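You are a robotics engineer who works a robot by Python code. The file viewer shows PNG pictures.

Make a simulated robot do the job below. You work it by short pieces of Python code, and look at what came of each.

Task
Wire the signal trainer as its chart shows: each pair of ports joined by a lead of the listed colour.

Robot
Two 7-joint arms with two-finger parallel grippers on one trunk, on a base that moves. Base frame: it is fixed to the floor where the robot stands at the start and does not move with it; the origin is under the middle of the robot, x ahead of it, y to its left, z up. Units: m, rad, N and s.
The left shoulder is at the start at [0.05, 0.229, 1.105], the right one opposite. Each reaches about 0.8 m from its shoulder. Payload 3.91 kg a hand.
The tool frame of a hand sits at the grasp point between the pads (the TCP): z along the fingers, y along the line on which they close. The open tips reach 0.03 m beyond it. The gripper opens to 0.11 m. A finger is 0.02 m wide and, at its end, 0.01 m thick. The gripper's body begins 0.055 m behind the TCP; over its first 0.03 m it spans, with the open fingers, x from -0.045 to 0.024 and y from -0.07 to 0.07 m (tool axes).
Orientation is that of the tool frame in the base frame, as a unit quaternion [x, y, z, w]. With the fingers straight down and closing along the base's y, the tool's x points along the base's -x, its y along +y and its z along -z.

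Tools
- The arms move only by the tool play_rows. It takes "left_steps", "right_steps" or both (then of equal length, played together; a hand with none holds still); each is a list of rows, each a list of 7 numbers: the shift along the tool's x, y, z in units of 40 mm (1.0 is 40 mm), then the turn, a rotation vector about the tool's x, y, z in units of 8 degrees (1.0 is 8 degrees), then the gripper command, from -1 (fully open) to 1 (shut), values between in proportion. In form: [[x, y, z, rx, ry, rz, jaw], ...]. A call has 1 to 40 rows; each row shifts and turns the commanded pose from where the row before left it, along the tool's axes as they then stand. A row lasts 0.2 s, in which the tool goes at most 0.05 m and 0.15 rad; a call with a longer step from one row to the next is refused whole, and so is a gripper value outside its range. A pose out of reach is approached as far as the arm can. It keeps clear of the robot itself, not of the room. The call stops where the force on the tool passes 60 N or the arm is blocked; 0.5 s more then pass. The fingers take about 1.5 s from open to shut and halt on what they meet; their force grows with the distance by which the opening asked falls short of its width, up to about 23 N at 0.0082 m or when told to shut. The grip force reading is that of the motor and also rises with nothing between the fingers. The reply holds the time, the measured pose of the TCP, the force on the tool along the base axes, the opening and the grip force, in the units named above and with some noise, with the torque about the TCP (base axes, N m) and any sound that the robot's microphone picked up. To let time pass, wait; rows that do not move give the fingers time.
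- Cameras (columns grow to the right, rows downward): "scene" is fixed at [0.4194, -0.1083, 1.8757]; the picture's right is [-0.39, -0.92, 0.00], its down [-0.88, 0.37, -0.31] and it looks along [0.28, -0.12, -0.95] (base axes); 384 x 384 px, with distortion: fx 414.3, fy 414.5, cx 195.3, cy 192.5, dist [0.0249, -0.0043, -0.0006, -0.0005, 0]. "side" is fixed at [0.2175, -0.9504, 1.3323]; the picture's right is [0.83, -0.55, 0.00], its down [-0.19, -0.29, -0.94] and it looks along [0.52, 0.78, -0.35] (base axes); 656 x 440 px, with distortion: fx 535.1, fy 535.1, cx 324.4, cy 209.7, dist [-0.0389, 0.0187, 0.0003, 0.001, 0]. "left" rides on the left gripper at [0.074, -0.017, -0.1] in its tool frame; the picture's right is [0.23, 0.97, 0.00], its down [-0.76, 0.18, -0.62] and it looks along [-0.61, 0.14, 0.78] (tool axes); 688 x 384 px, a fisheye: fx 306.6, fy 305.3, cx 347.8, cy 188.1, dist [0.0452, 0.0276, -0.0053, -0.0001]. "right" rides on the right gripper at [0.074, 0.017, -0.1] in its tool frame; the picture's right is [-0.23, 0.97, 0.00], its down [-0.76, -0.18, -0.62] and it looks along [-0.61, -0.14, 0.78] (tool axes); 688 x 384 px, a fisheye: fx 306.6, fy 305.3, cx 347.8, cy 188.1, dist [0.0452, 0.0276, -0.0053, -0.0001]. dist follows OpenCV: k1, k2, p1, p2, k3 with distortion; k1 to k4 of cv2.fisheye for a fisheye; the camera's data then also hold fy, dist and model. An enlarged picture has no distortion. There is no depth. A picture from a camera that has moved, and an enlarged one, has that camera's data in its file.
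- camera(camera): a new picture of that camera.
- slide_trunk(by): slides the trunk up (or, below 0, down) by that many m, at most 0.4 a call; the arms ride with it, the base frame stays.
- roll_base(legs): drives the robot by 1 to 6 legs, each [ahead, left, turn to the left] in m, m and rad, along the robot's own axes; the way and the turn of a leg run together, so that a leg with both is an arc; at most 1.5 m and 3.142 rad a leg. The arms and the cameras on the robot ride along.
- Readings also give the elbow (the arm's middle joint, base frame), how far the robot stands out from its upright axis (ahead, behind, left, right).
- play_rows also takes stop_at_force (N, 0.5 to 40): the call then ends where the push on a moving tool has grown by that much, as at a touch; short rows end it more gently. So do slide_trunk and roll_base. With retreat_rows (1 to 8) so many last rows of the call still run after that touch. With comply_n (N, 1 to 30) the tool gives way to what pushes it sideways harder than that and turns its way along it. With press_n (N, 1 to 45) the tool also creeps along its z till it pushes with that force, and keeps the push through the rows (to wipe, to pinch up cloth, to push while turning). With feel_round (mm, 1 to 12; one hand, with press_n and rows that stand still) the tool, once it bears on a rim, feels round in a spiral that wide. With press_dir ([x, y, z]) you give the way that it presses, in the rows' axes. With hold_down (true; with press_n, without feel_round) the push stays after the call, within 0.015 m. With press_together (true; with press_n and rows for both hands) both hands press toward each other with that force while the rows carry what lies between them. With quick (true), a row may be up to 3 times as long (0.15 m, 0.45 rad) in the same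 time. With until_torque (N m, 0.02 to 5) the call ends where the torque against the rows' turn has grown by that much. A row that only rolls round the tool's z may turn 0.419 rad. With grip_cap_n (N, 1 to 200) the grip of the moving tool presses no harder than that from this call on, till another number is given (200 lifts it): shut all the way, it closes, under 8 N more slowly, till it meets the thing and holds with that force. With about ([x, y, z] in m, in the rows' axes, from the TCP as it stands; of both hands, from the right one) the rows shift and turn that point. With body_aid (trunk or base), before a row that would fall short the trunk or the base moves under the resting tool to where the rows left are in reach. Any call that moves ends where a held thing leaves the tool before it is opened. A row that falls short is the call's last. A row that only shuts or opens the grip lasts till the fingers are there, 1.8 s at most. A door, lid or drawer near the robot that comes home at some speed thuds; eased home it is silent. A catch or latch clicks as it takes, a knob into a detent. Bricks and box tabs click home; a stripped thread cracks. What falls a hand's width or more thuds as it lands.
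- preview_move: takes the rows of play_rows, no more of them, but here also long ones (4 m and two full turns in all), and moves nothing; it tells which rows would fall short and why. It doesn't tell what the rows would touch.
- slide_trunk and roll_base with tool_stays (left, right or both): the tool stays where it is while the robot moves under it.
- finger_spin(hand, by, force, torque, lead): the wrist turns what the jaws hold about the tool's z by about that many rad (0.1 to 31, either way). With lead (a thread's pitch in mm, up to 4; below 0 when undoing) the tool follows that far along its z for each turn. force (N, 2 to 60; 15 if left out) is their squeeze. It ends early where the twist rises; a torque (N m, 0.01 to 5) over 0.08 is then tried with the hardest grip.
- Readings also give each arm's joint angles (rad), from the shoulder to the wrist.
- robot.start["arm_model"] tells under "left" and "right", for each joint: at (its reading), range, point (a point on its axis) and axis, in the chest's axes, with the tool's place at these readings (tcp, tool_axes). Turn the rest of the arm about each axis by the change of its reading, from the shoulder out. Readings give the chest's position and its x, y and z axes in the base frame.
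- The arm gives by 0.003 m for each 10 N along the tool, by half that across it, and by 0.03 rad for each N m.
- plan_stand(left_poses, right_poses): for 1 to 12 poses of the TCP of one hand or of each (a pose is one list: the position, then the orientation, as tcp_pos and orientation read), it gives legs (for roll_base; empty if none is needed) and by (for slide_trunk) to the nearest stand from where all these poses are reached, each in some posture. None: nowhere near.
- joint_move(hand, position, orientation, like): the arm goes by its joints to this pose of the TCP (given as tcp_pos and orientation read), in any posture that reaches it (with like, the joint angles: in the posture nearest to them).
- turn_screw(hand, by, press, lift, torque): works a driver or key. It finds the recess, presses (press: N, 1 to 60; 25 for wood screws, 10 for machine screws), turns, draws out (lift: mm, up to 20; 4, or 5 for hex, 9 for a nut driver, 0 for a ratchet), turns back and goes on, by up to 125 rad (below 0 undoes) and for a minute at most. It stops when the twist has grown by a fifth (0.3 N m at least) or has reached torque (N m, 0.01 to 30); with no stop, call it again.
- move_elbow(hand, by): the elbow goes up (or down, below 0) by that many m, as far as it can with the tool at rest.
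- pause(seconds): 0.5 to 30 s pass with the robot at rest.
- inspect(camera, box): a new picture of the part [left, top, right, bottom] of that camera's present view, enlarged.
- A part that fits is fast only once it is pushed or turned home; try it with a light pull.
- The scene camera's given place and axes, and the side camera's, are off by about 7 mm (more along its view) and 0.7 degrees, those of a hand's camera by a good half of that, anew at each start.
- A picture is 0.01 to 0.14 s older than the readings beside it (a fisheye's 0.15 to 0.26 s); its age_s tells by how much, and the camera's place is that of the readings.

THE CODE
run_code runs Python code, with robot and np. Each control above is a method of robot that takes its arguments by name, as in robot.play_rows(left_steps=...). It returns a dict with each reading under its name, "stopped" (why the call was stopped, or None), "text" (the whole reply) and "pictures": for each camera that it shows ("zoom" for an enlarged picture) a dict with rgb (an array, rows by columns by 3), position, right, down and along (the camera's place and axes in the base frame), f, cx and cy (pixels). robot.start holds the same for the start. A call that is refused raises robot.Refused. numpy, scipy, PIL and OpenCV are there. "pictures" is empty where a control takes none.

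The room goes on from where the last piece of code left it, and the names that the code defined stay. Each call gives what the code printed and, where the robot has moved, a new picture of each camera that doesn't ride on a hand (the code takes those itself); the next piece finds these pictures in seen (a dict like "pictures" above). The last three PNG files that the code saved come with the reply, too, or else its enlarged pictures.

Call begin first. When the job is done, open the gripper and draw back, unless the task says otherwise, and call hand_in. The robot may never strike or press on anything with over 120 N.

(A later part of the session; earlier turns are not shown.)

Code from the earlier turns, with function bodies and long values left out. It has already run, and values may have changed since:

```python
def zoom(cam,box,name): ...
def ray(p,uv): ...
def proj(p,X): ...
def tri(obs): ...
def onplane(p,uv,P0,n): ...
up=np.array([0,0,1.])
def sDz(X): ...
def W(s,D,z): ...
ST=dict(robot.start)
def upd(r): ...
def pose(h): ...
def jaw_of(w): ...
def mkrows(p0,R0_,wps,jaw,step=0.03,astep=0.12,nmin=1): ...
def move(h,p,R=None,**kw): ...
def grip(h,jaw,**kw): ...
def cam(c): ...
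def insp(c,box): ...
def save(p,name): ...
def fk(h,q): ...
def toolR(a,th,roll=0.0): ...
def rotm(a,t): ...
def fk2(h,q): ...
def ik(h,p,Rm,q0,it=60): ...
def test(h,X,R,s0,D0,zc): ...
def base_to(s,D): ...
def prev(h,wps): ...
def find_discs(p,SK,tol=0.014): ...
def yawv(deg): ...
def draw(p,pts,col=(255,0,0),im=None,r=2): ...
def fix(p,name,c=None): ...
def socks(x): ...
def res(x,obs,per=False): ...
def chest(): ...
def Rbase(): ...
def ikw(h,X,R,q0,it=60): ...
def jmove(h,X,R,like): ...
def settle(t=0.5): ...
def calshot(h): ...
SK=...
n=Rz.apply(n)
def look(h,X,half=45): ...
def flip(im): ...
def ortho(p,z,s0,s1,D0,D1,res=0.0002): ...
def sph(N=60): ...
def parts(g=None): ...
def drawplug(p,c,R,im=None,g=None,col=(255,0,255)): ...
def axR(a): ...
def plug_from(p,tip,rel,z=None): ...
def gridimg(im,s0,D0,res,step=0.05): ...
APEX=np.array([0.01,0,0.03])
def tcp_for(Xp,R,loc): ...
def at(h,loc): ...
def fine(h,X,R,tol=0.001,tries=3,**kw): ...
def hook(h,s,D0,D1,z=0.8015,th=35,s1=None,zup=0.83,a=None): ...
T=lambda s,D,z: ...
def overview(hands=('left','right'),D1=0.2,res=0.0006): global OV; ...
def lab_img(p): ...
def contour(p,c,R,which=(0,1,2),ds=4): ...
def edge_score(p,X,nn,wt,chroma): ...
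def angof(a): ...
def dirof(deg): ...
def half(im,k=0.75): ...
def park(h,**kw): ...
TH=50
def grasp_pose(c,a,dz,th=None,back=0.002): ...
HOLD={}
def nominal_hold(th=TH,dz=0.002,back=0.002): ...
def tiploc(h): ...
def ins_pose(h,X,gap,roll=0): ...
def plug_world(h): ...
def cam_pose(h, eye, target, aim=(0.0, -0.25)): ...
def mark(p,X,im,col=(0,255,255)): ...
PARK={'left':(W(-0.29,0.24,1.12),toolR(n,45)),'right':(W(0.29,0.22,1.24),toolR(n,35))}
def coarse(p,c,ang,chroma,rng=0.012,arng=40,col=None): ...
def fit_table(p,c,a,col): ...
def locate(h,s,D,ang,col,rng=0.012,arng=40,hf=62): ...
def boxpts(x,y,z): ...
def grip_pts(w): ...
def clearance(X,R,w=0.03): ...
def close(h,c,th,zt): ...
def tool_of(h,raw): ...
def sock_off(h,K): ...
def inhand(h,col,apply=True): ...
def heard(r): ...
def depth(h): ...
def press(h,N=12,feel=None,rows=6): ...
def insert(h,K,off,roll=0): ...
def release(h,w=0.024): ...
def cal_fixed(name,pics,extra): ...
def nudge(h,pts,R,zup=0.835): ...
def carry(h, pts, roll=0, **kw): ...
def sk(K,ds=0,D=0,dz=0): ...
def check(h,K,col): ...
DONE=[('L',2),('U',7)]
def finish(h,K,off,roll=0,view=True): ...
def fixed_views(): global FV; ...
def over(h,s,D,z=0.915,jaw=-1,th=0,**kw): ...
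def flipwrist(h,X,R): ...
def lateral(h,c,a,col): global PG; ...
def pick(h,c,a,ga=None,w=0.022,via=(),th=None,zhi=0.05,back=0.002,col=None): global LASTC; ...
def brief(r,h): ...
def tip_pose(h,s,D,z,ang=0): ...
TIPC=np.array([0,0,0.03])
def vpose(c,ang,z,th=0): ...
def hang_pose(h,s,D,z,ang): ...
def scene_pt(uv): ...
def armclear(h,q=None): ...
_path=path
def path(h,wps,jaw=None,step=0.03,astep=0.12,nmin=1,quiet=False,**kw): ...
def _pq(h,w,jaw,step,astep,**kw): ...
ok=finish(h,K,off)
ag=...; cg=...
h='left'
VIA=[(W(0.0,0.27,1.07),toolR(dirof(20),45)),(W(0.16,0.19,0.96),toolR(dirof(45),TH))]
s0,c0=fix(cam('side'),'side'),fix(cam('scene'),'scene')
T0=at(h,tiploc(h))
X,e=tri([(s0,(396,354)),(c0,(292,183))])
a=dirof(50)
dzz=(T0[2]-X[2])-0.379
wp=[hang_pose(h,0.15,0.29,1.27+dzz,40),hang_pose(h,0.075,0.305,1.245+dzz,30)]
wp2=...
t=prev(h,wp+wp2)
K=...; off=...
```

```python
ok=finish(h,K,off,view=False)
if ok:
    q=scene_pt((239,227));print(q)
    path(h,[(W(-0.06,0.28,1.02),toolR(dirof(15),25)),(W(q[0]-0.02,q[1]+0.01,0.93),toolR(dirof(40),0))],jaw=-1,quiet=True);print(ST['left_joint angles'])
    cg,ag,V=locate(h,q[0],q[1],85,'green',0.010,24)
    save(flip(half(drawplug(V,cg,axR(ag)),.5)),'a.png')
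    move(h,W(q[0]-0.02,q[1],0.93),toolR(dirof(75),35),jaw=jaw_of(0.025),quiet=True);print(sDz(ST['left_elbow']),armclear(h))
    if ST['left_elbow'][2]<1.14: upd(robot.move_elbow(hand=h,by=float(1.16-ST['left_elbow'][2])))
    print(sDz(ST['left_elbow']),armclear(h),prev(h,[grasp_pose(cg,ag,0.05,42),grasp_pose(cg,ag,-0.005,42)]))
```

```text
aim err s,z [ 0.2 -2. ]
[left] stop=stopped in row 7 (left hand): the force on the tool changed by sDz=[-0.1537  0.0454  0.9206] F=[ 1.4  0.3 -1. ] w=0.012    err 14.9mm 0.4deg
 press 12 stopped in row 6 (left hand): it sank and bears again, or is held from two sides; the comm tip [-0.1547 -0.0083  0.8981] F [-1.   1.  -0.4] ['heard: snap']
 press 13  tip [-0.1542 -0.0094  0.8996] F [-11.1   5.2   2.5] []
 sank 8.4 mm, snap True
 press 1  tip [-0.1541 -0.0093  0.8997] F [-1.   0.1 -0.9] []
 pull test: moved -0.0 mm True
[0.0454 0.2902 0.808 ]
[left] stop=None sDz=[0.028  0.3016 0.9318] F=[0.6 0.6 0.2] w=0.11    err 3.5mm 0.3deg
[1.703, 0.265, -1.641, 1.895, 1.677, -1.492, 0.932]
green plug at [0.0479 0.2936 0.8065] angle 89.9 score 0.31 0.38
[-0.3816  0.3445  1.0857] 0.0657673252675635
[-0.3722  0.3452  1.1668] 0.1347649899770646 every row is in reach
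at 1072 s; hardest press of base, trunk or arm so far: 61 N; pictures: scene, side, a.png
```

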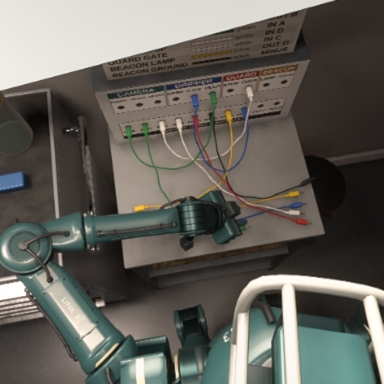

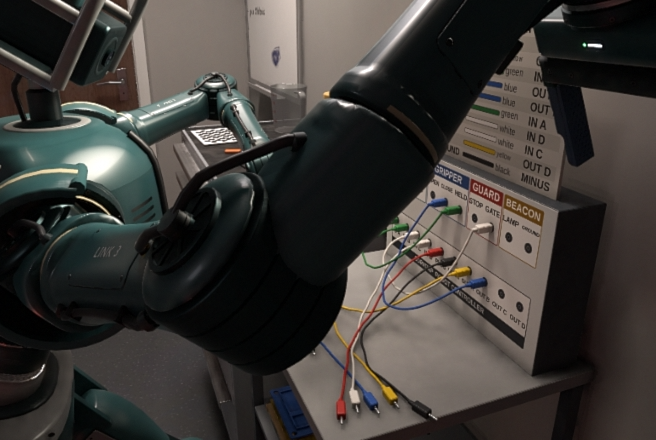

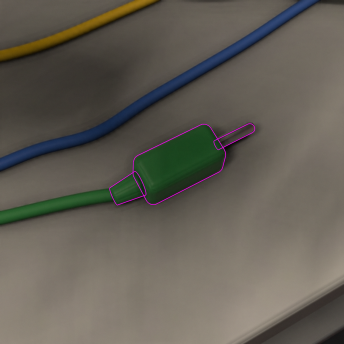

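```python
pick(h,cg,ag,w=0.020,zhi=0.05,col='green',th=42,back=0.003);print(ST['left_joint angles'],armclear(h))
K=('U',2)
path(h,[tip_pose(h,0.03,0.26,0.92,55),tip_pose(h,-0.07,0.17,1.01,10),tip_pose(h,*sk(K,0,0.06,0.005)),ins_pose(h,SK[K],0.012)],step=0.013,astep=0.08,quiet=True)
off=check(h,K,'green')
```

```text
[left] stop=None sDz=[0.034  0.2914 0.8486] F=[0.2 0.2 0. ] w=0.0201    err 3.2mm 0.0deg
pre-grasp: left -3.2 up 1.0 score 0.25
[left] stop=stopped in row 13 (left hand): the force on the tool changed b sDz=[0.0321 0.2967 0.8291] F=[-0.3  0.7 -0.6] w=0.0201    err 5.1mm 0.1deg
touch [0.0448 0.2967 0.8001] off [0.215  0.0402]
held: width 0.0121 force 22.0 dz 0.7 back 2.5
[1.59, 0.614, -1.948, 2.068, 1.508, -0.513, -0.152] 0.07269264394155255
[left] stop=None sDz=[-0.1115  0.0555  1.0252] F=[ 0.3 -0.5 -0.2] w=0.012    err 3.3mm 0.3deg
socket offset s,z mm [-0.2  0.1] from 2 of 2
in-hand shift left,up mm -0.6 0.4
at 1094 s; hardest press of base, trunk or arm so far: 61 N; pictures: scene, side, a.png
```

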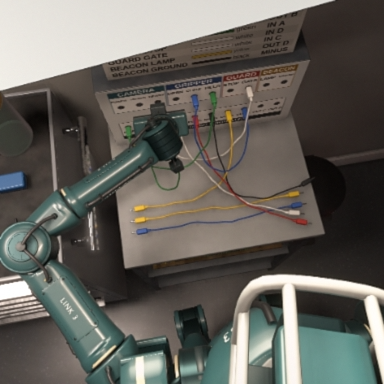

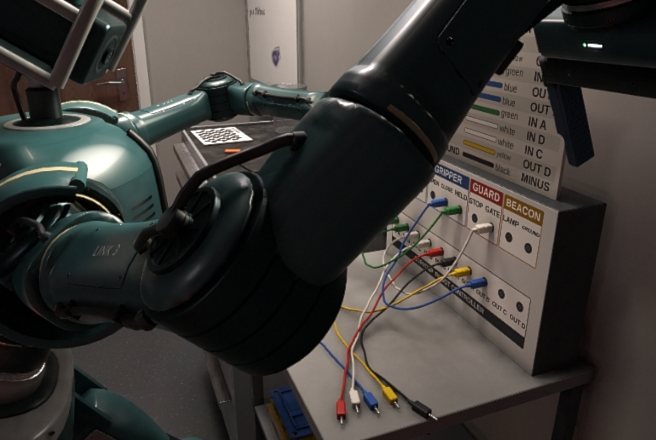

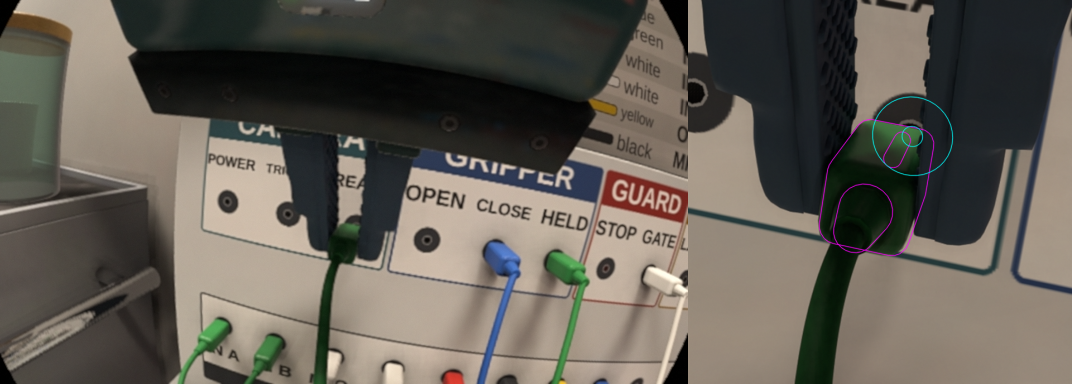

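```python
PARK['right']=(W(0.29,0.22,1.26),toolR(n,35))
ok=insert(h,K,off)
if ok:
    DONE.append(K);release(h);park(h);park('right');settle();fixed_views()
```

```text
aim err s,z [-0.9 -0.5]
[left] stop=stopped in row 7 (left hand): the force on the tool changed by sDz=[-0.11    0.0373  1.0232] F=[ 2.7 -0.5  0.1] w=0.012    err 10.7mm 0.4deg
 press 12 stopped in row 6 (left hand): it sank and bears again, or is held from two sides; the comm tip [-0.1098 -0.0113  1.0001] F [-2.3  1.   0.8] ['heard: snap']
 press 13  tip [-0.1098 -0.0115  1.0001] F [-11.5   3.1   0.9] []
 sank 6.3 mm, snap True
 press 1  tip [-0.1098 -0.0114  1.    ] F [-0.6  0.   2.1] []
 pull test: moved -0.0 mm True
[left] stop=None sDz=[-0.2905  0.237   1.123 ] F=[ 0.4 -0.1  0.5] w=0.0241    err 4.3mm 0.4deg
at 1119 s; hardest press of base, trunk or arm so far: 61 N; pictures: scene, side, fv.png
```

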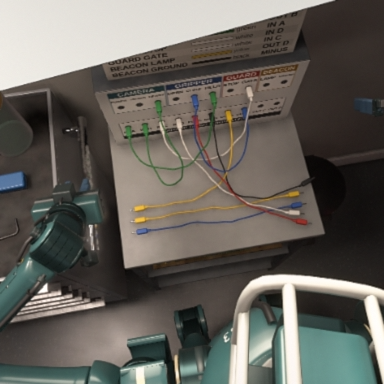

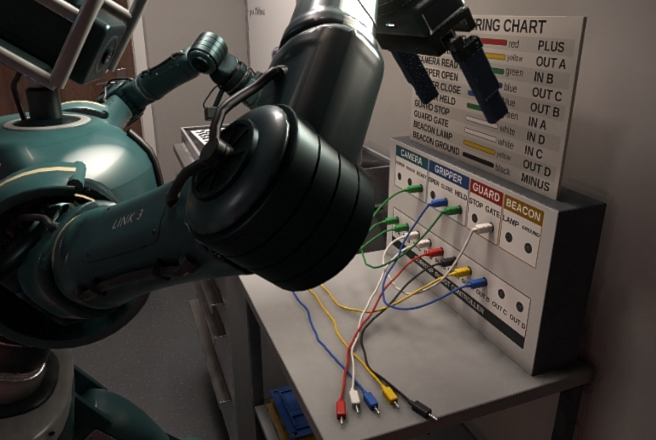

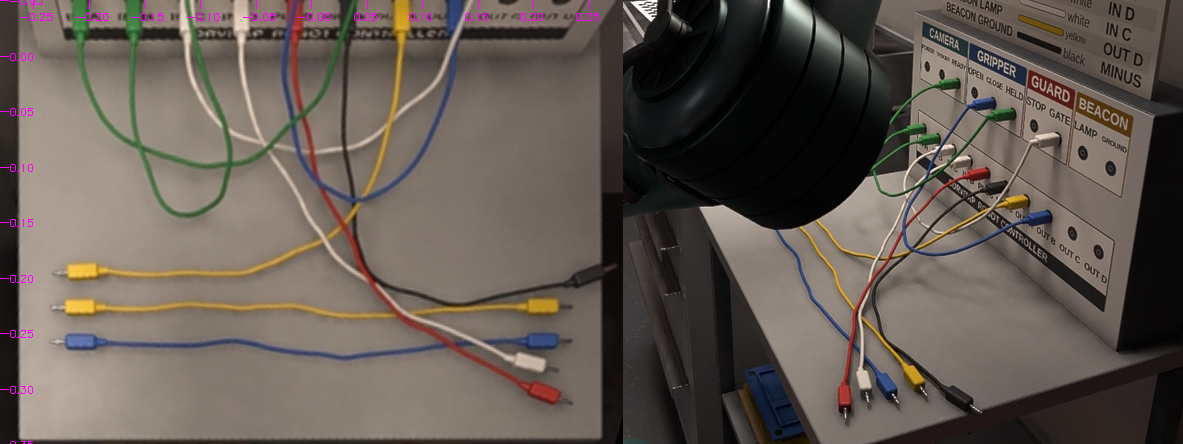

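```python
h='left'
path('right',[(W(0.45,0.22,1.26),toolR(n,30))],quiet=True)
path(h,[(W(-0.05,0.29,1.07),toolR(dirof(10),25)),(W(0.17,0.31,0.93),toolR(dirof(40),0))],jaw=-1,quiet=True);print(ST['left_joint angles'])
cr,ar,V=locate(h,0.21,0.303,108,'red',0.008,20)
cw,aw,_=locate(h,0.198,0.275,103,'white',0.008,20)
save(flip(half(drawplug(V,cw,axR(aw),drawplug(V,cr,axR(ar))),.6)),'a.png')
d=cw-cr;print('white rel. red: along %.4f left %.4f'%(d@ar,d@np.cross(up,ar)))
VIA=[(W(0.18,0.30,0.93),toolR(dirof(80),30))]
print(prev(h,VIA+[grasp_pose(cr,ar,0.05,42),grasp_pose(cr,ar,-0.005,42)]))
```

```text
[1.689, -0.199, -1.641, 1.435, 1.703, -1.496, 0.934]
red plug at [0.2079 0.3051 0.8065] angle 110.7 score 0.40 0.58
white plug at [0.1948 0.2783 0.8065] angle 104.8 score 0.30 0.35
white rel. red: along -0.0218 left 0.0205
every row is in reach
at 1130 s; hardest press of base, trunk or arm so far: 61 N; pictures: scene, side, a.png
```

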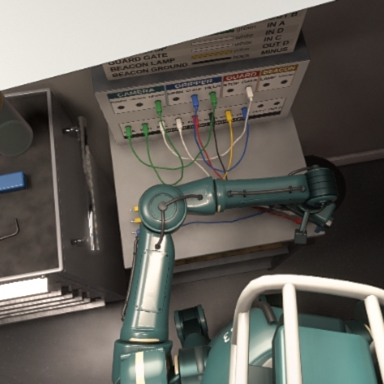

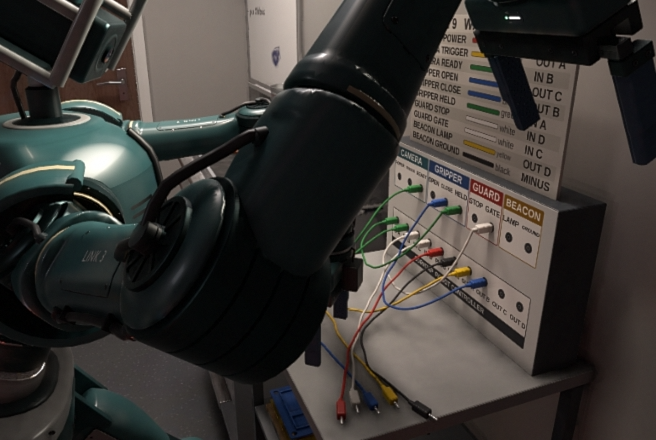

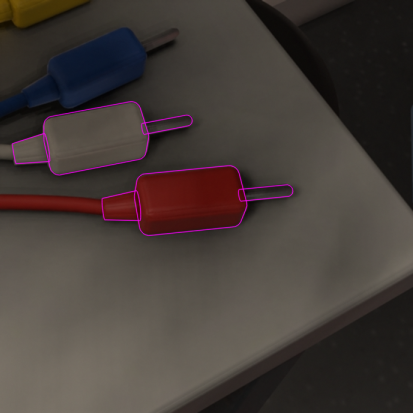

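```python
def shift(h,c,a,tg,ang1,w=0.019,fwd=0.0,z=0.803,col=None,lift=0.012,ga=None):
    ang=angof(a) if ga is None else ga;g=c+fwd*a
    path(h,[vpose(g,ang,0.86),vpose(g,ang,0.822)],jaw=jaw_of(w),quiet=True,step=0.015)
    if col:
        c2,dzk,sc=lateral(h,c,a,col)
        if sc>0.12: g=c2+fwd*a
    fine(h,*vpose(g,ang,0.819),tries=4)
    r=move(h,*vpose(g,ang,z),step=0.002,stop_at_force=3,quiet=True);zg=at(h,TIPC)[2];print('grip at',sDz(at(h,TIPC)))
    assert zg<0.8095
    grip(h,jaw_of(0.015));grip(h,1);assert 0.0105<ST[h+'_width']<0.0135,ST[h+'_width']
    g1=tg+fwd*dirof(ang1)
    path(h,[vpose(g,ang,zg+lift),vpose(g1,ang1,zg+lift)],step=0.008,astep=0.07,quiet=True)
    r=move(h,*vpose(g1,ang1,zg-0.002),step=0.002,stop_at_force=3,quiet=True)
    grip(h,jaw_of(0.021));move(h,*vpose(g1,ang1,0.87),step=0.012,quiet=True)
shift(h,cr,ar,W(0.195,0.318,0),92,w=0.018,fwd=0.007,col='red')
path(h,[(W(0.17,0.32,0.92),toolR(dirof(60),0))],jaw=-1,quiet=True)
cr,ar,V=locate(h,0.195,0.318,92,'red',0.010,24)
save(flip(half(drawplug(V,cr,axR(ar)),.5)),'a.png')
```

```text
pre-grasp: left -0.2 up 3.0 score 0.47
[left] stop=None sDz=[0.2124 0.3055 0.8476] F=[ 0.1 -0.1 -0.1] w=0.0176    err 3.4mm 0.3deg
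[left] stop=None sDz=[0.2178 0.3081 0.8486] F=[ 0.   0.1 -0.6] w=0.0176    err 3.5mm 0.4deg
[left] stop=None sDz=[0.2116 0.3091 0.8325] F=[-0.7  0.2  0.2] w=0.0176    err 3.1mm 0.4deg
grip at [0.2115 0.3092 0.8025]
[left] stop=stopped in row 8 (left hand): the force on the tool changed by sDz=[0.2015 0.319  0.8329] F=[-0.4  0.   1. ] w=0.0122    err 2.6mm 0.1deg
red plug at [0.1963 0.316  0.8065] angle 115.1 score 0.41 0.60
at 1151 s; hardest press of base, trunk or arm so far: 61 N; pictures: scene, side, a.png
```

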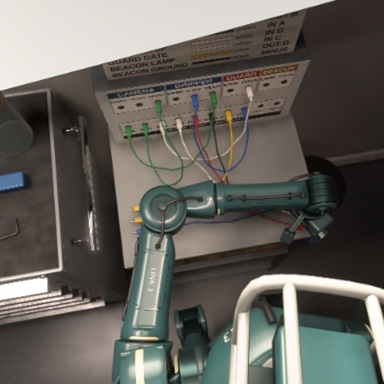

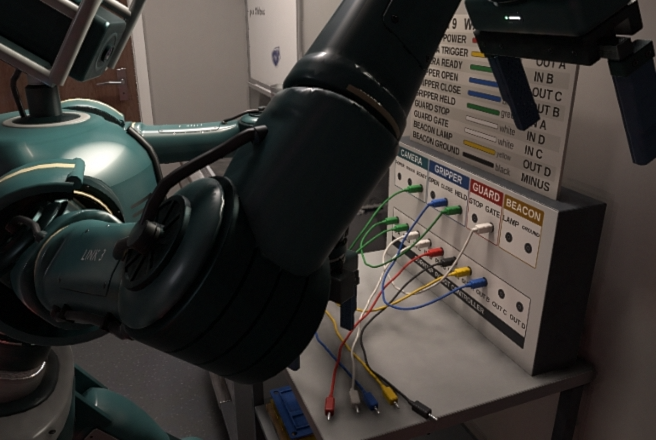

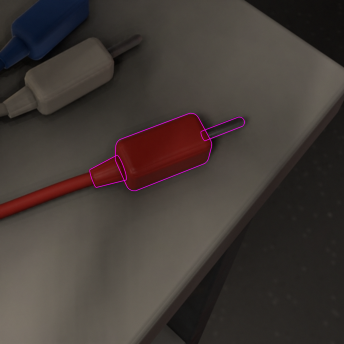

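```python
pick(h,cr,ar,ga=107,w=0.024,via=[(W(0.18,0.31,0.92),toolR(dirof(90),28))],zhi=0.05,col='red',th=42,back=0.003);print(ST['left_joint angles'],armclear(h))
K=('U',0)
r=path(h,[tip_pose(h,0.14,0.29,0.89,80),tip_pose(h,0.0,0.25,0.95,40),tip_pose(h,-0.12,0.18,1.01,10),tip_pose(h,*sk(K,0,0.08,0.015)),ins_pose(h,SK[K],0.012)],step=0.013,astep=0.08,quiet=True,stop_at_force=4)
print(ST[h+'_wrist_force'],armclear(h))
off=check(h,K,'red')
```

```text
pre-grasp: left -1.0 up 0.5 score 0.41
[left] stop=stopped in row 12 (left hand): the force on the tool changed b sDz=[0.18   0.3123 0.8285] F=[0.1 0.1 0.1] w=0.0238    err 4.6mm 0.2deg
touch [0.1921 0.3159 0.7995] off [0.3042 0.7926]
held: width 0.0119 force 22.9 dz 2.8 back 4.6
[1.239, 0.155, -1.536, 1.656, 1.548, -0.908, -0.468] 0.0766534566373817
[left] stop=None sDz=[-0.1945  0.0581  1.0236] F=[0.1 1.2 0. ] w=0.0119    err 3.5mm 0.4deg
[0.1, 1.2, 0.0] 0.08122988364392895
socket offset s,z mm [ 0.4 -0.5] from 2 of 2
in-hand shift left,up mm -0.5 2.7
at 1190 s; hardest press of base, trunk or arm so far: 61 N; pictures: scene, side, a.png
```

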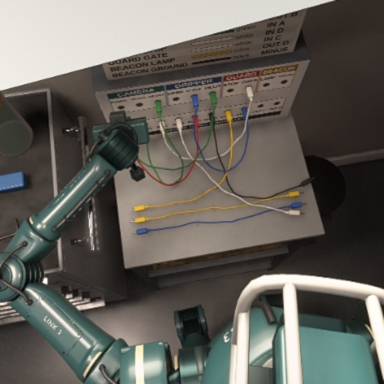

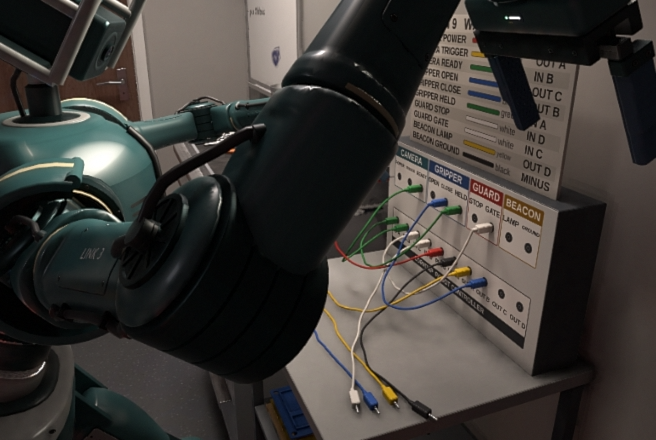

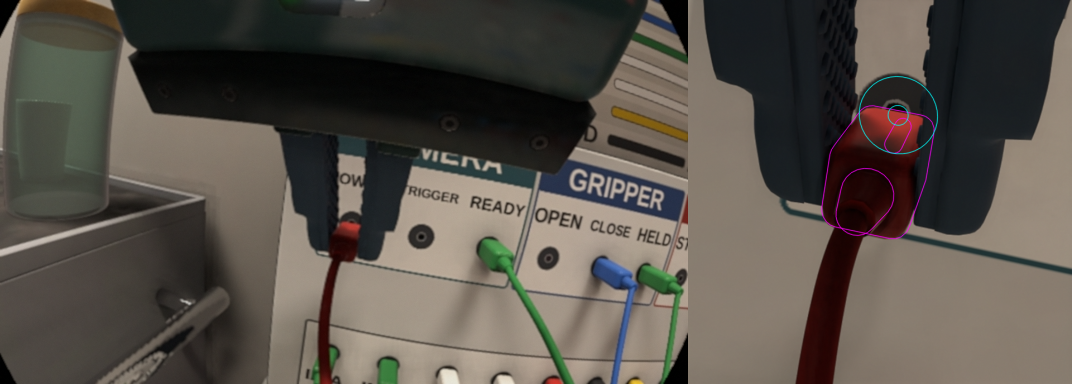

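```python
HOLD[h]=(HOLD[h][0]+HOLD[h][1].apply([0,0,0.0024]),HOLD[h][1])
ok=insert(h,K,off)
if ok:
    DONE.append(K);release(h);park(h);park('right');settle();fixed_views()
```

```text
aim err s,z [ 0.4 -0.8]
[left] stop=stopped in row 5 (left hand): the force on the tool changed by sDz=[-0.1977  0.045   1.0213] F=[-0.7  0.1  0.4] w=0.0119    err 16.3mm 0.4deg
 press 12 stopped in row 6 (left hand): it sank and bears again, or is held from two sides; the comm tip [-0.1974 -0.0131  0.9988] F [-3.1  1.5  0.6] ['heard: snap']
 press 13  tip [-0.1971 -0.0131  0.9986] F [-13.8   4.4   2.4] []
 sank 13.2 mm, snap True
 press 1  tip [-0.1973 -0.013   0.9987] F [0.6 0.4 2.1] []
 pull test: moved -0.0 mm True
at 1215 s; hardest press of base, trunk or arm so far: 61 N; pictures: scene, side, fv.png
```

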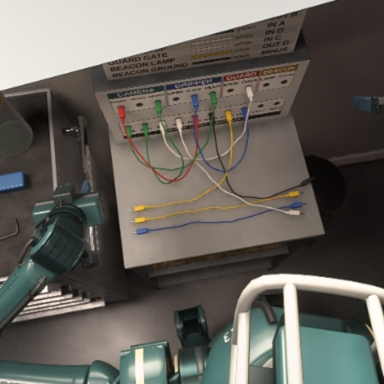

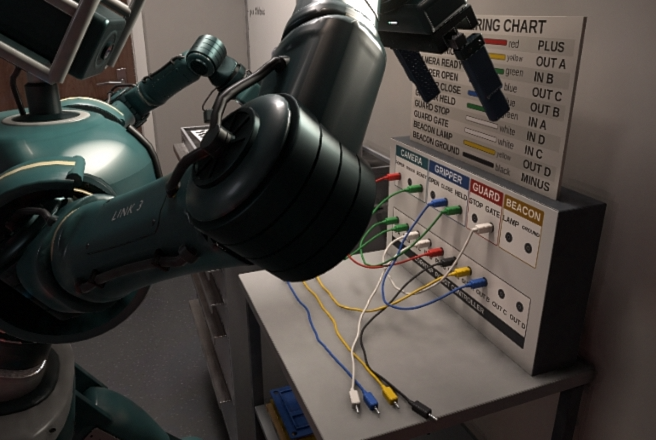

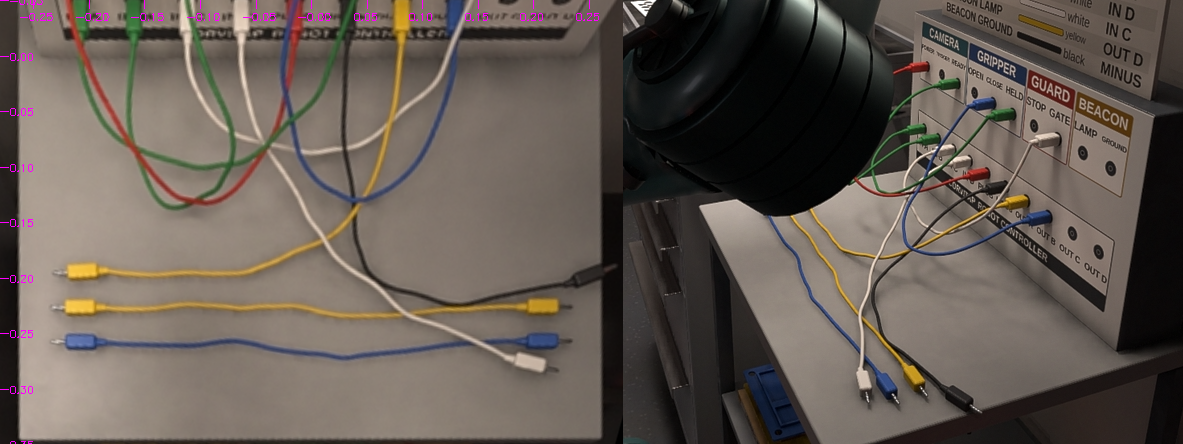

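```python
h='right'
path(h,[(W(0.24,0.30,1.05),toolR(n,20)),(W(0.21,0.31,0.92),toolR(n,0))],jaw=-1,quiet=True);print(ST['right_joint angles'])
cw,aw,V=locate(h,0.195,0.278,105,'white',0.006,16);cb,ab,_=locate(h,0.209,0.257,90,'blue',0.006,12)
Dw,Db=sDz(cw)[1],sDz(cb)[1];s_=sDz(cw)[0]+0.006
move(h,W(0.205,0.30,0.91),toolR(n,25),jaw=1,quiet=True);grip(h,1)
R=toolR(n,40);T=lambda s,D,z:tcp_for(W(s,D,z),R,APEX)
t=prev(h,[(T(s_,Db+0.009,0.83),R),(T(s_,0.30,0.803),R)]);print(t);assert t.startswith('every')
move(h,T(s_,Db+0.009,0.835),R,quiet=True);fine(h,T(s_,Db+0.009,0.818),R,tries=4)
r=path(h,[(T(s_,Db+0.0105,0.813),R),(T(s_,Db+0.019,0.8045),R),(T(s_,0.298,0.804),R)],step=0.002,stop_at_force=6);print(sDz(at(h,APEX)))
move(h,T(s_,0.294,0.84),R,quiet=True);move(h,W(0.205,0.31,0.91),toolR(n,20),quiet=True);over(h,0.21,0.33)
cw,aw,V=locate(h,0.195,0.308,110,'white',0.016,36)
save(flip(half(drawplug(V,cw,axR(aw)),.5)),'a.png')
```

```text
[right] stop=None sDz=[0.2144 0.3076 0.9203] F=[-0.1  0.7  0.3] w=0.1098    err 5.0mm 0.3deg
[1.719, 0.969, -1.726, 2.234, -1.532, 1.492, -1.892]
white plug at [0.194  0.2765 0.8065] angle 104.7 score 0.29 0.33
blue plug at [0.2057 0.2572 0.8065] angle 90.1 score 0.39 0.52
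right hand would fall short: row 3 (row 3: joint 4 at its end (1 is at the shoulder); short by 0.012 m and 0.0 rad; the last pose is in reach with the trunk moved by 0.05 m; with body_aid the robot looks for a place from which the rows are in reach)
Traceback (most recent call last):
  File "code86", line 8, in <module>
    t=prev(h,[(T(s_,Db+0.009,0.83),R),(T(s_,0.30,0.803),R)]);print(t);assert t.startswith('every')
                                                                             ~~~~~~~~~~~~^^^^^^^^^
AssertionError
at 1223 s; hardest press of base, trunk or arm so far: 61 N; pictures: scene, side, 1155_zoom.png, 1158_zoom.png
```

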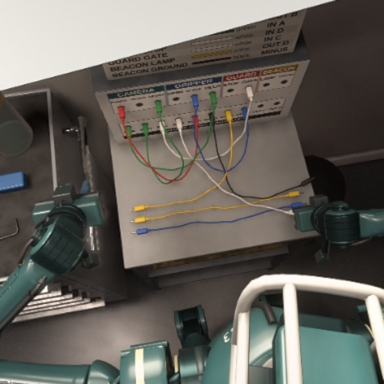

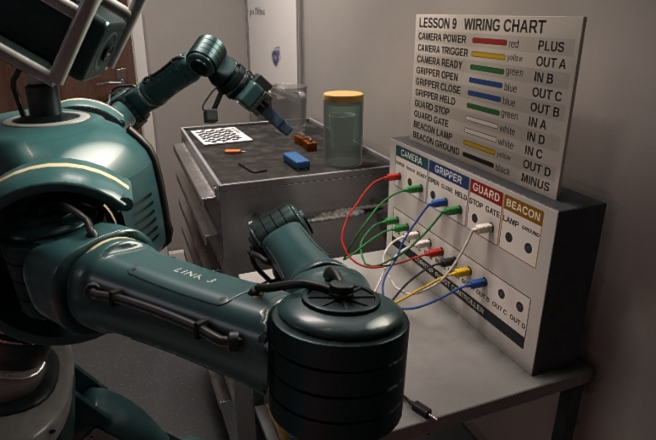

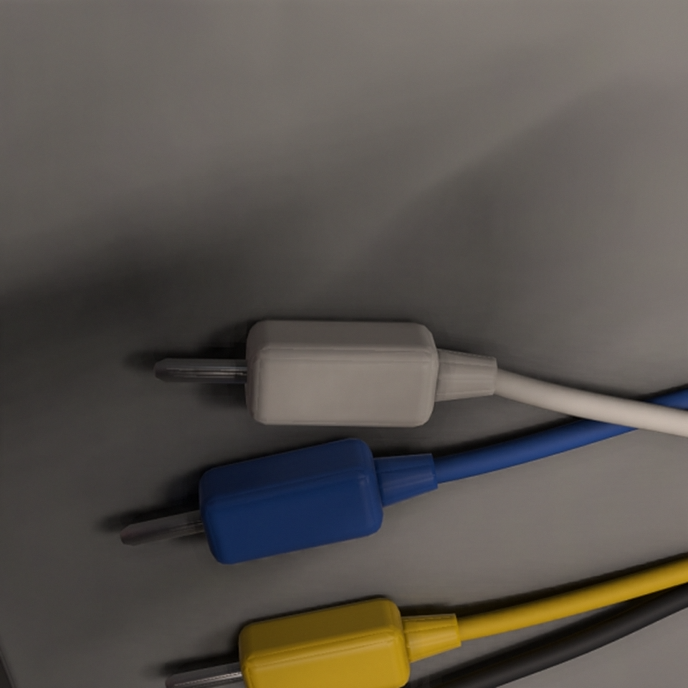

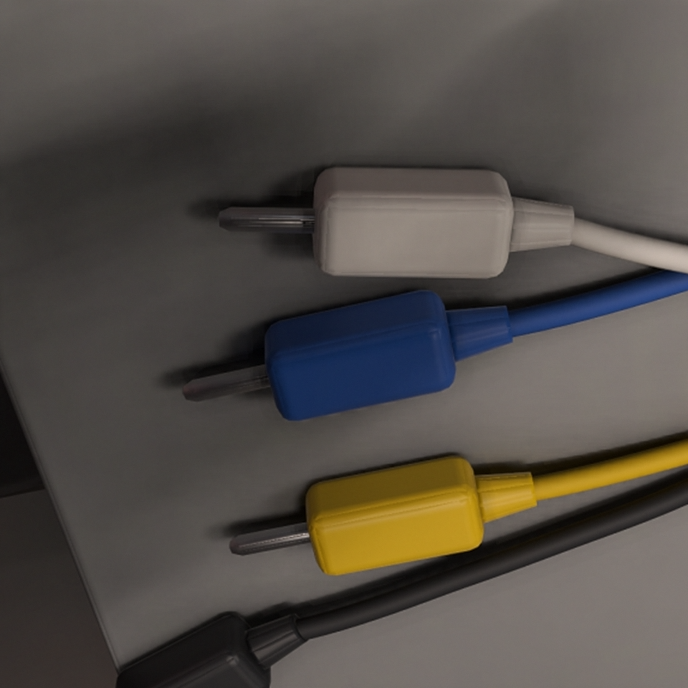

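```python
r=upd(robot.slide_trunk(by=0.06));print(r['stopped'],ST['chest position'],sDz(pose('right')[0]))
t=prev(h,[(T(s_,Db+0.009,0.83),R),(T(s_,0.30,0.803),R)]);print(t);assert t.startswith('every')
move(h,T(s_,Db+0.009,0.835),R,quiet=True);fine(h,T(s_,Db+0.009,0.818),R,tries=4)
r=path(h,[(T(s_,Db+0.0105,0.813),R),(T(s_,Db+0.019,0.8045),R),(T(s_,0.298,0.804),R)],step=0.002,stop_at_force=6);print(sDz(at(h,APEX)))
move(h,T(s_,0.294,0.84),R,quiet=True);move(h,W(0.205,0.31,0.91),toolR(n,20),quiet=True);over(h,0.21,0.33)
cw,aw,V=locate(h,0.195,0.308,110,'white',0.016,36)
save(flip(half(drawplug(V,cw,axR(aw)),.5)),'a.png')
```

```text
None [0.2633, -0.1876, 1.1677] [0.2043 0.3026 0.9693]
right hand would fall short: row 3 (row 3: joint 3, 5 at its end (1 is at the shoulder); short by 0.033 m and 0.0 rad; another posture of the arm reaches the last pose; with body_aid the robot looks for a place from which the rows are in reach)
Traceback (most recent call last):
  File "code87", line 3, in <module>
    t=prev(h,[(T(s_,Db+0.009,0.83),R),(T(s_,0.30,0.803),R)]);print(t);assert t.startswith('every')
                                                                             ~~~~~~~~~~~~^^^^^^^^^
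AssertionError
at 1224 s; hardest press of base, trunk or arm so far: 61 N; pictures: scene, side
```

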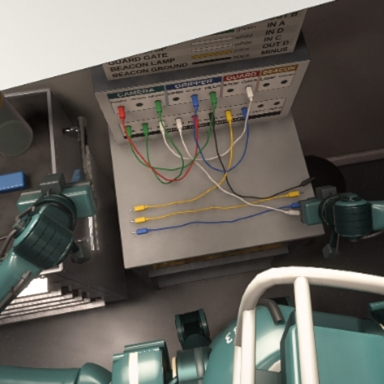

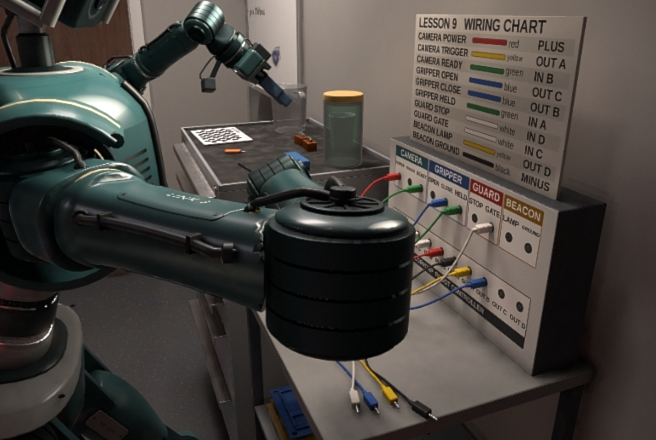

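```python
print(ST['right_joint angles'],sDz(ST['right_elbow']))
r=upd(robot.move_elbow(hand='right',by=-0.09));print(ST['right_joint angles'],sDz(ST['right_elbow']),armclear('right'))
for th in (40,36,33):
    R=toolR(n,th);t=prev(h,[(T(s_,Db+0.009,0.86),R),(T(s_,Db+0.009,0.83),R),(T(s_,0.30,0.803),R)]);print(th,t[:120])
    if t.startswith('every'): break
assert t.startswith('every')
move(h,T(s_,Db+0.009,0.835),R,quiet=True);print(sDz(ST['right_elbow']),armclear('right'));assert armclear('right')>0.04
fine(h,T(s_,Db+0.009,0.818),R,tries=4)
r=path(h,[(T(s_,Db+0.0105,0.813),R),(T(s_,Db+0.020,0.8055),R),(T(s_,0.298,0.804),R)],step=0.002,stop_at_force=6);print(sDz(at(h,APEX)))
move(h,T(s_,0.294,0.84),R,quiet=True);move(h,W(0.205,0.31,0.91),toolR(n,20),quiet=True);over(h,0.21,0.33)
cw,aw,V=locate(h,0.195,0.308,110,'white',0.016,36)
save(flip(half(drawplug(V,cw,axR(aw)),.5)),'a.png')
```

```text
[1.674, 1.009, -1.796, 2.489, -2.082, 1.412, -1.613] [0.5007 0.4306 1.1805]
[1.091, 0.984, -1.189, 2.487, -2.182, 1.682, -1.784] [0.4937 0.4416 1.0899] 0.281527146584205
40 right hand would fall short: row 4 (row 4: joint 3, 5 at its end (1 is at the shoulder); short by 0.036 m and 0.0 rad; a
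36 every row is in reach
[0.4908 0.4667 1.0441] 0.17277516067583637
[right] stop=None sDz=[0.1992 0.3081 0.8348] F=[-1.2  0.1 -0.6] w=0.0    err 1.2mm 0.6deg
[0.1993 0.2988 0.8046]
[right] stop=None sDz=[0.2025 0.3032 0.8728] F=[-0.5 -0.1  0.6] w=0.0    err 3.7mm 0.2deg
[right] stop=None sDz=[0.2023 0.3107 0.9059] F=[-0.5 -0.2  1.2] w=0.0    err 5.0mm 0.2deg
[right] stop=None sDz=[0.2129 0.3294 0.917 ] F=[ 0.4 -0.1 -0.3] w=0.0702    err 3.6mm 0.5deg
white plug at [0.184  0.3054 0.8065] angle 130.1 score 0.28 0.28
at 1238 s; hardest press of base, trunk or arm so far: 61 N; pictures: scene, side, a.png
```

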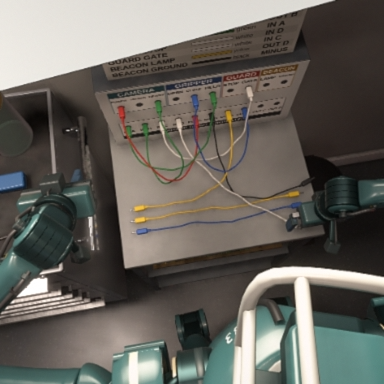

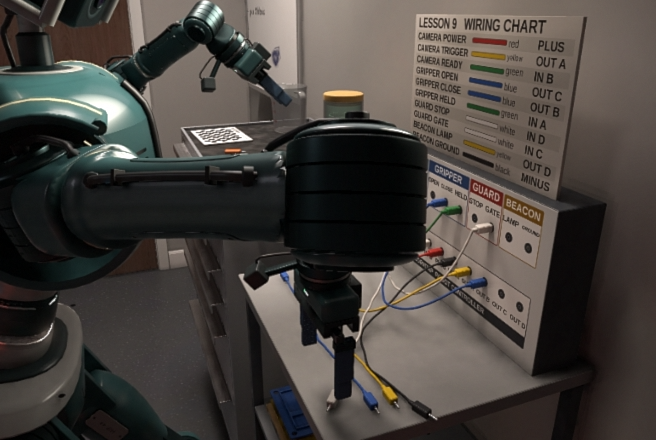

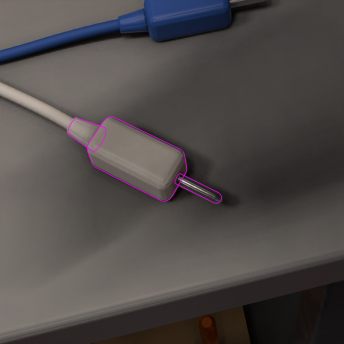

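```python
path('right',[(W(0.30,0.27,1.05),toolR(n,15)),(W(0.42,0.22,1.28),toolR(n,30))],quiet=True)
h='left'
VIA=[(W(0.0,0.29,1.07),toolR(dirof(40),40)),(W(0.15,0.30,0.94),toolR(dirof(95),40))]
t=prev(h,VIA+[grasp_pose(cw,dirof(113),0.05,42),grasp_pose(cw,dirof(113),-0.005,42)]);print(t);assert t.startswith('every')
def close(h,c,th,zt):
    grip(h,jaw_of(0.015));grip(h,1);w=ST[h+'_width'];p,R=pose(h);A=at(h,APEX)
    a=R.apply([0,0,1])*[1,1,0];a/=np.linalg.norm(a)
    dz=0.0006;bk=(c-A)@a
    HOLD[h]=nominal_hold(th,dz,bk);print('held: width',w,'rise %.1f back %.1f'%((A[2]-zt)*1000,bk*1000))
    assert 0.0105<w<0.0135,'width'
    move(h,p+0.035*up,R,step=0.01,quiet=True)
pick(h,cw,aw,ga=113,w=0.029,via=VIA,zhi=0.05,col='white',th=42,back=0.003);print(ST['left_joint angles'],armclear(h))
K=('U',6)
r=path(h,[tip_pose(h,0.15,0.28,0.89,85),tip_pose(h,0.10,0.20,0.97,40),tip_pose(h,0.07,0.12,1.02,5),tip_pose(h,*sk(K,0,0.06,0.01)),ins_pose(h,SK[K],0.012)],step=0.013,astep=0.08,quiet=True,stop_at_force=4)
print(ST[h+'_wrist_force'],armclear(h))
off=check(h,K,'white')
```

```text
every row is in reach
pre-grasp: left -2.0 up 0.8 score 0.23
[left] stop=stopped in row 12 (left hand): the force on the tool changed b sDz=[0.1697 0.3021 0.829 ] F=[ 0.4 -0.4 -0.1] w=0.0291    err 5.3mm 0.2deg
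touch [0.1814 0.3071 0.8001] off [-1.5761 -1.1643]
held: width 0.0118 rise 0.5 back 2.9
[1.134, 0.147, -1.555, 1.501, 1.639, -0.915, -0.785] 0.09630955963872943
[-0.6, 0.3, -0.9] 0.13174874689971727
socket offset s,z mm [ 0.4 -0.4] from 3 of 3
in-hand shift left,up mm -0.3 0.3
at 1281 s; hardest press of base, trunk or arm so far: 61 N; pictures: scene, side, a.png
```

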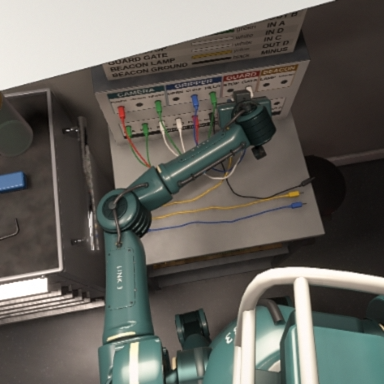

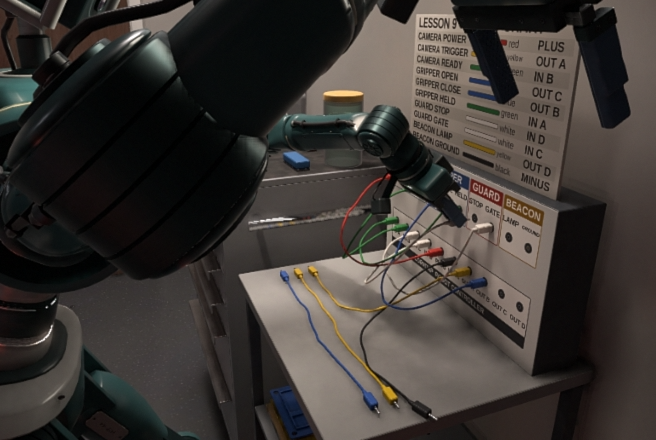

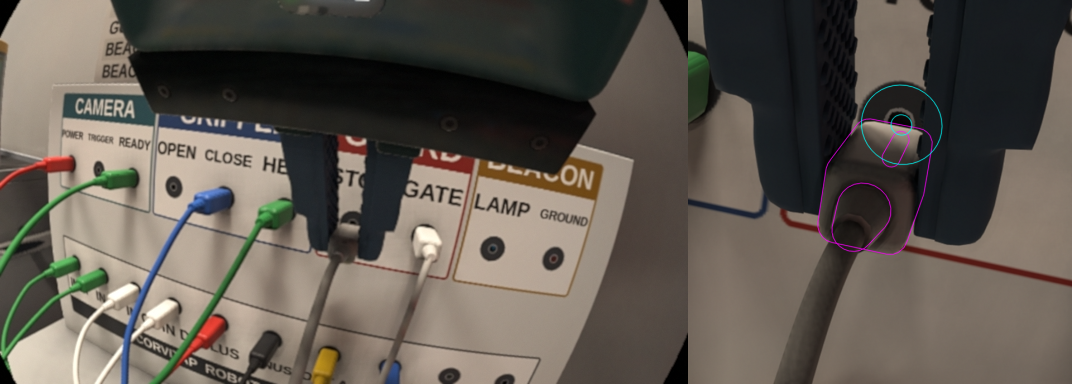

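```python
ok=insert(h,K,off)
if ok:
    DONE.append(K);release(h);park(h);settle();fixed_views()
    h='right'
    path(h,[(W(0.26,0.27,1.08),toolR(n,15)),(W(0.225,0.265,0.92),toolR(n,0))],jaw=-1,quiet=True);print(ST['right_joint angles'])
    cb,ab,V=locate(h,0.206,0.257,90,'blue',0.006,12);cy,ay,V=locate(h,0.207,0.226,90,'yellow',0.006,12);ck,ak,V=locate(h,0.25,0.197,68,'black',0.008,20)
    save(flip(half(drawplug(V,ck,axR(ak),drawplug(V,cy,axR(ay))),.5)),'a.png')
    VIA=[(W(0.21,0.26,0.91),toolR(dirof(60),30))]
    print(prev(h,VIA+[grasp_pose(cb,ab,0.05),grasp_pose(cb,ab,-0.005)]))
```

```text
aim err s,z [ 0.2 -1.8]
[left] stop=stopped in row 7 (left hand): the force on the tool changed by sDz=[0.0661 0.0389 1.0238] F=[1.3 1.1 0.5] w=0.0118    err 12.0mm 0.0deg
 press 12  tip [ 0.0644 -0.0129  0.9985] F [-7.8  5.  -7.2] []
 press 13  tip [ 0.0646 -0.0131  0.9984] F [-10.5   7.8  -6.6] ['heard: snap']
 sank 8.9 mm, snap True
 press 1  tip [ 0.0645 -0.0131  0.9985] F [-0.7  1.8 -8.5] []
 pull test: moved 0.0 mm True
[1.871, 0.846, -2.152, 2.054, -1.555, 1.166, -2.002]
blue plug at [0.2072 0.2578 0.8065] angle 90.2 score 0.37 0.50
yellow plug at [0.2073 0.2266 0.8065] angle 89.9 score 0.38 0.62
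black plug at [0.2488 0.1995 0.8065] angle 68.4 score 0.31 0.32
every row is in reach
at 1326 s; hardest press of base, trunk or arm so far: 61 N; pictures: scene, side, fv.png, a.png
```

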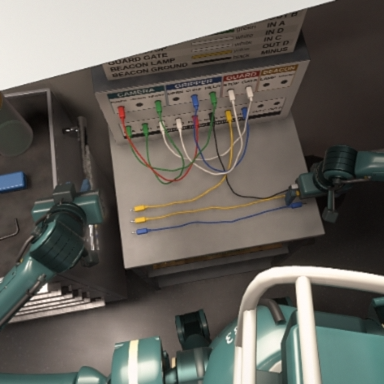

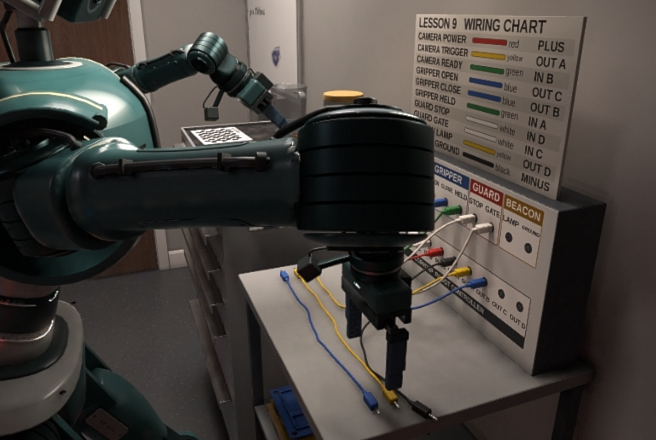

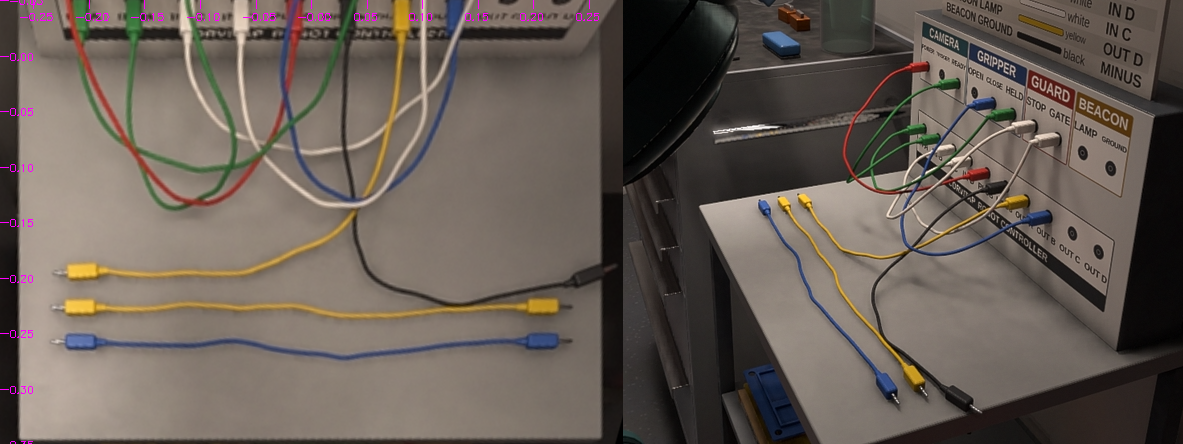

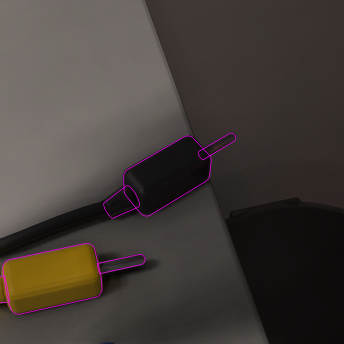

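```python
shift(h,ck,ak,W(0.222,0.182,0),75,w=0.024,z=0.8035)
pick(h,cb,ab,w=0.022,via=[(W(0.22,0.25,0.90),toolR(dirof(80),25))],zhi=0.05,col='blue');print(ST['right_joint angles'])
wp=[tip_pose(h,0.24,0.25,0.92,70),tip_pose(h,0.19,0.23,1.05,35),tip_pose(h,0.10,0.21,1.17,0),tip_pose(h,0.03,0.21,1.25,-25)]
t=prev(h,wp);print(t)
if t.startswith('every'):
    r=path(h,wp,step=0.012,astep=0.06,stop_at_force=4);settle(3)
save(np.zeros((4,4,3),np.uint8),'a.png')
```

```text
grip at [0.2485 0.1971 0.8047]
[right] stop=stopped in row 8 (right hand): the force on the tool changed b sDz=[0.2207 0.1836 0.8339] F=[-0.5  0.2  0. ] w=0.0118    err 2.4mm 0.4deg
[right] stop=None sDz=[0.1866 0.2579 0.8456] F=[-0.6 -0.2 -0.2] w=0.0221    err 3.1mm 0.4deg
pre-grasp: left 1.8 up -0.5 score 0.34
[right] stop=stopped in row 13 (right hand): the force on the tool changed  sDz=[0.1881 0.2563 0.8277] F=[-0.6 -0.2  0.4] w=0.0221    err 5.8mm 0.2deg
touch [0.2047 0.2564 0.8008] off [-0.2166  0.5548]
held: width 0.0119 rise 0.2 back 1.1
[1.653, 0.108, -2.304, 1.625, -1.595, 1.716, -0.086]
every row is in reach
[right] stop=None sDz=[0.049  0.2529 1.2709] F=[ 0.7 -0.2  0. ] w=0.0119    err 2.0mm 0.5deg
at 1373 s; hardest press of base, trunk or arm so far: 61 N; pictures: scene, side
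```

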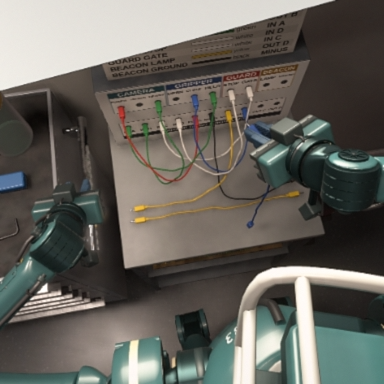

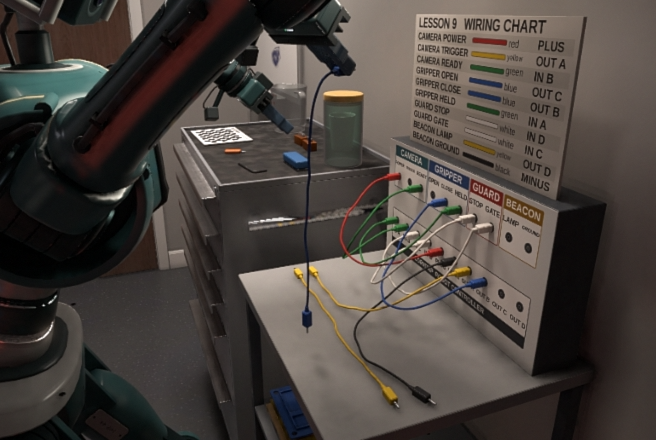

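```python
def hang_meas(h,side_uv,scene_uv):
    s0,c0=fix(cam('side'),'side'),fix(cam('scene'),'scene');T0=at(h,tiploc(h));X,e=tri([(s0,side_uv),(c0,scene_uv)]);a=plug_world(h)[1].apply([1,0,0])
    print(sDz(X),e[0],'behind tip',(T0-X)@a,'side',(X-T0)@np.cross(a,up),'below',T0[2]-X[2]);assert e[0]<0.006
    return (T0-X)@a,(T0[2]-X[2])-0.379
HB,dzz=hang_meas(h,(307,319),(249,225))
def lay(h,s0,D,dzz):
    wp=[hang_pose(h,s0-0.01,D,1.245+dzz,-30)]
    wp2=[hang_pose(h,s0,D,1.225+dzz,-30),hang_pose(h,s0+0.055,D,1.185+dzz,-30),hang_pose(h,s0+0.105,D,1.13+dzz,-30),hang_pose(h,s0+0.17,D-0.025,1.06+dzz,-20)]
    t=prev(h,wp+wp2);print(t);assert t.startswith('every')
    path(h,wp,step=0.012,astep=0.06,quiet=True);settle(3);path(h,wp2,step=0.007,astep=0.06,quiet=True)
lay(h,-0.055,0.30,dzz)
K=('L',8)
path(h,[tip_pose(h,0.17,0.12,0.98),tip_pose(h,*sk(K,0.012,0.05,0.02)),ins_pose(h,SK[K],0.012)],step=0.010,astep=0.06)
off=check(h,K,'blue')
```

```text
[0.0629 0.3017 0.8685] 0.0008921428552840621 behind tip 0.09750146607707044 side -0.007759062130519624 below 0.38155114454378214
every row is in reach
[right] stop=None sDz=[0.095  0.2238 1.0863] F=[ 0.6 -0.1  1. ] w=0.0119    err 4.0mm 0.3deg
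[right] stop=None sDz=[0.1543 0.057  0.9202] F=[ 0.1 -0.2 -0.3] w=0.0119    err 1.1mm 0.3deg
no sockets seen
in-hand shift left,up mm 0.6 0.6
at 1395 s; hardest press of base, trunk or arm so far: 61 N; pictures: scene, side, a.png
```

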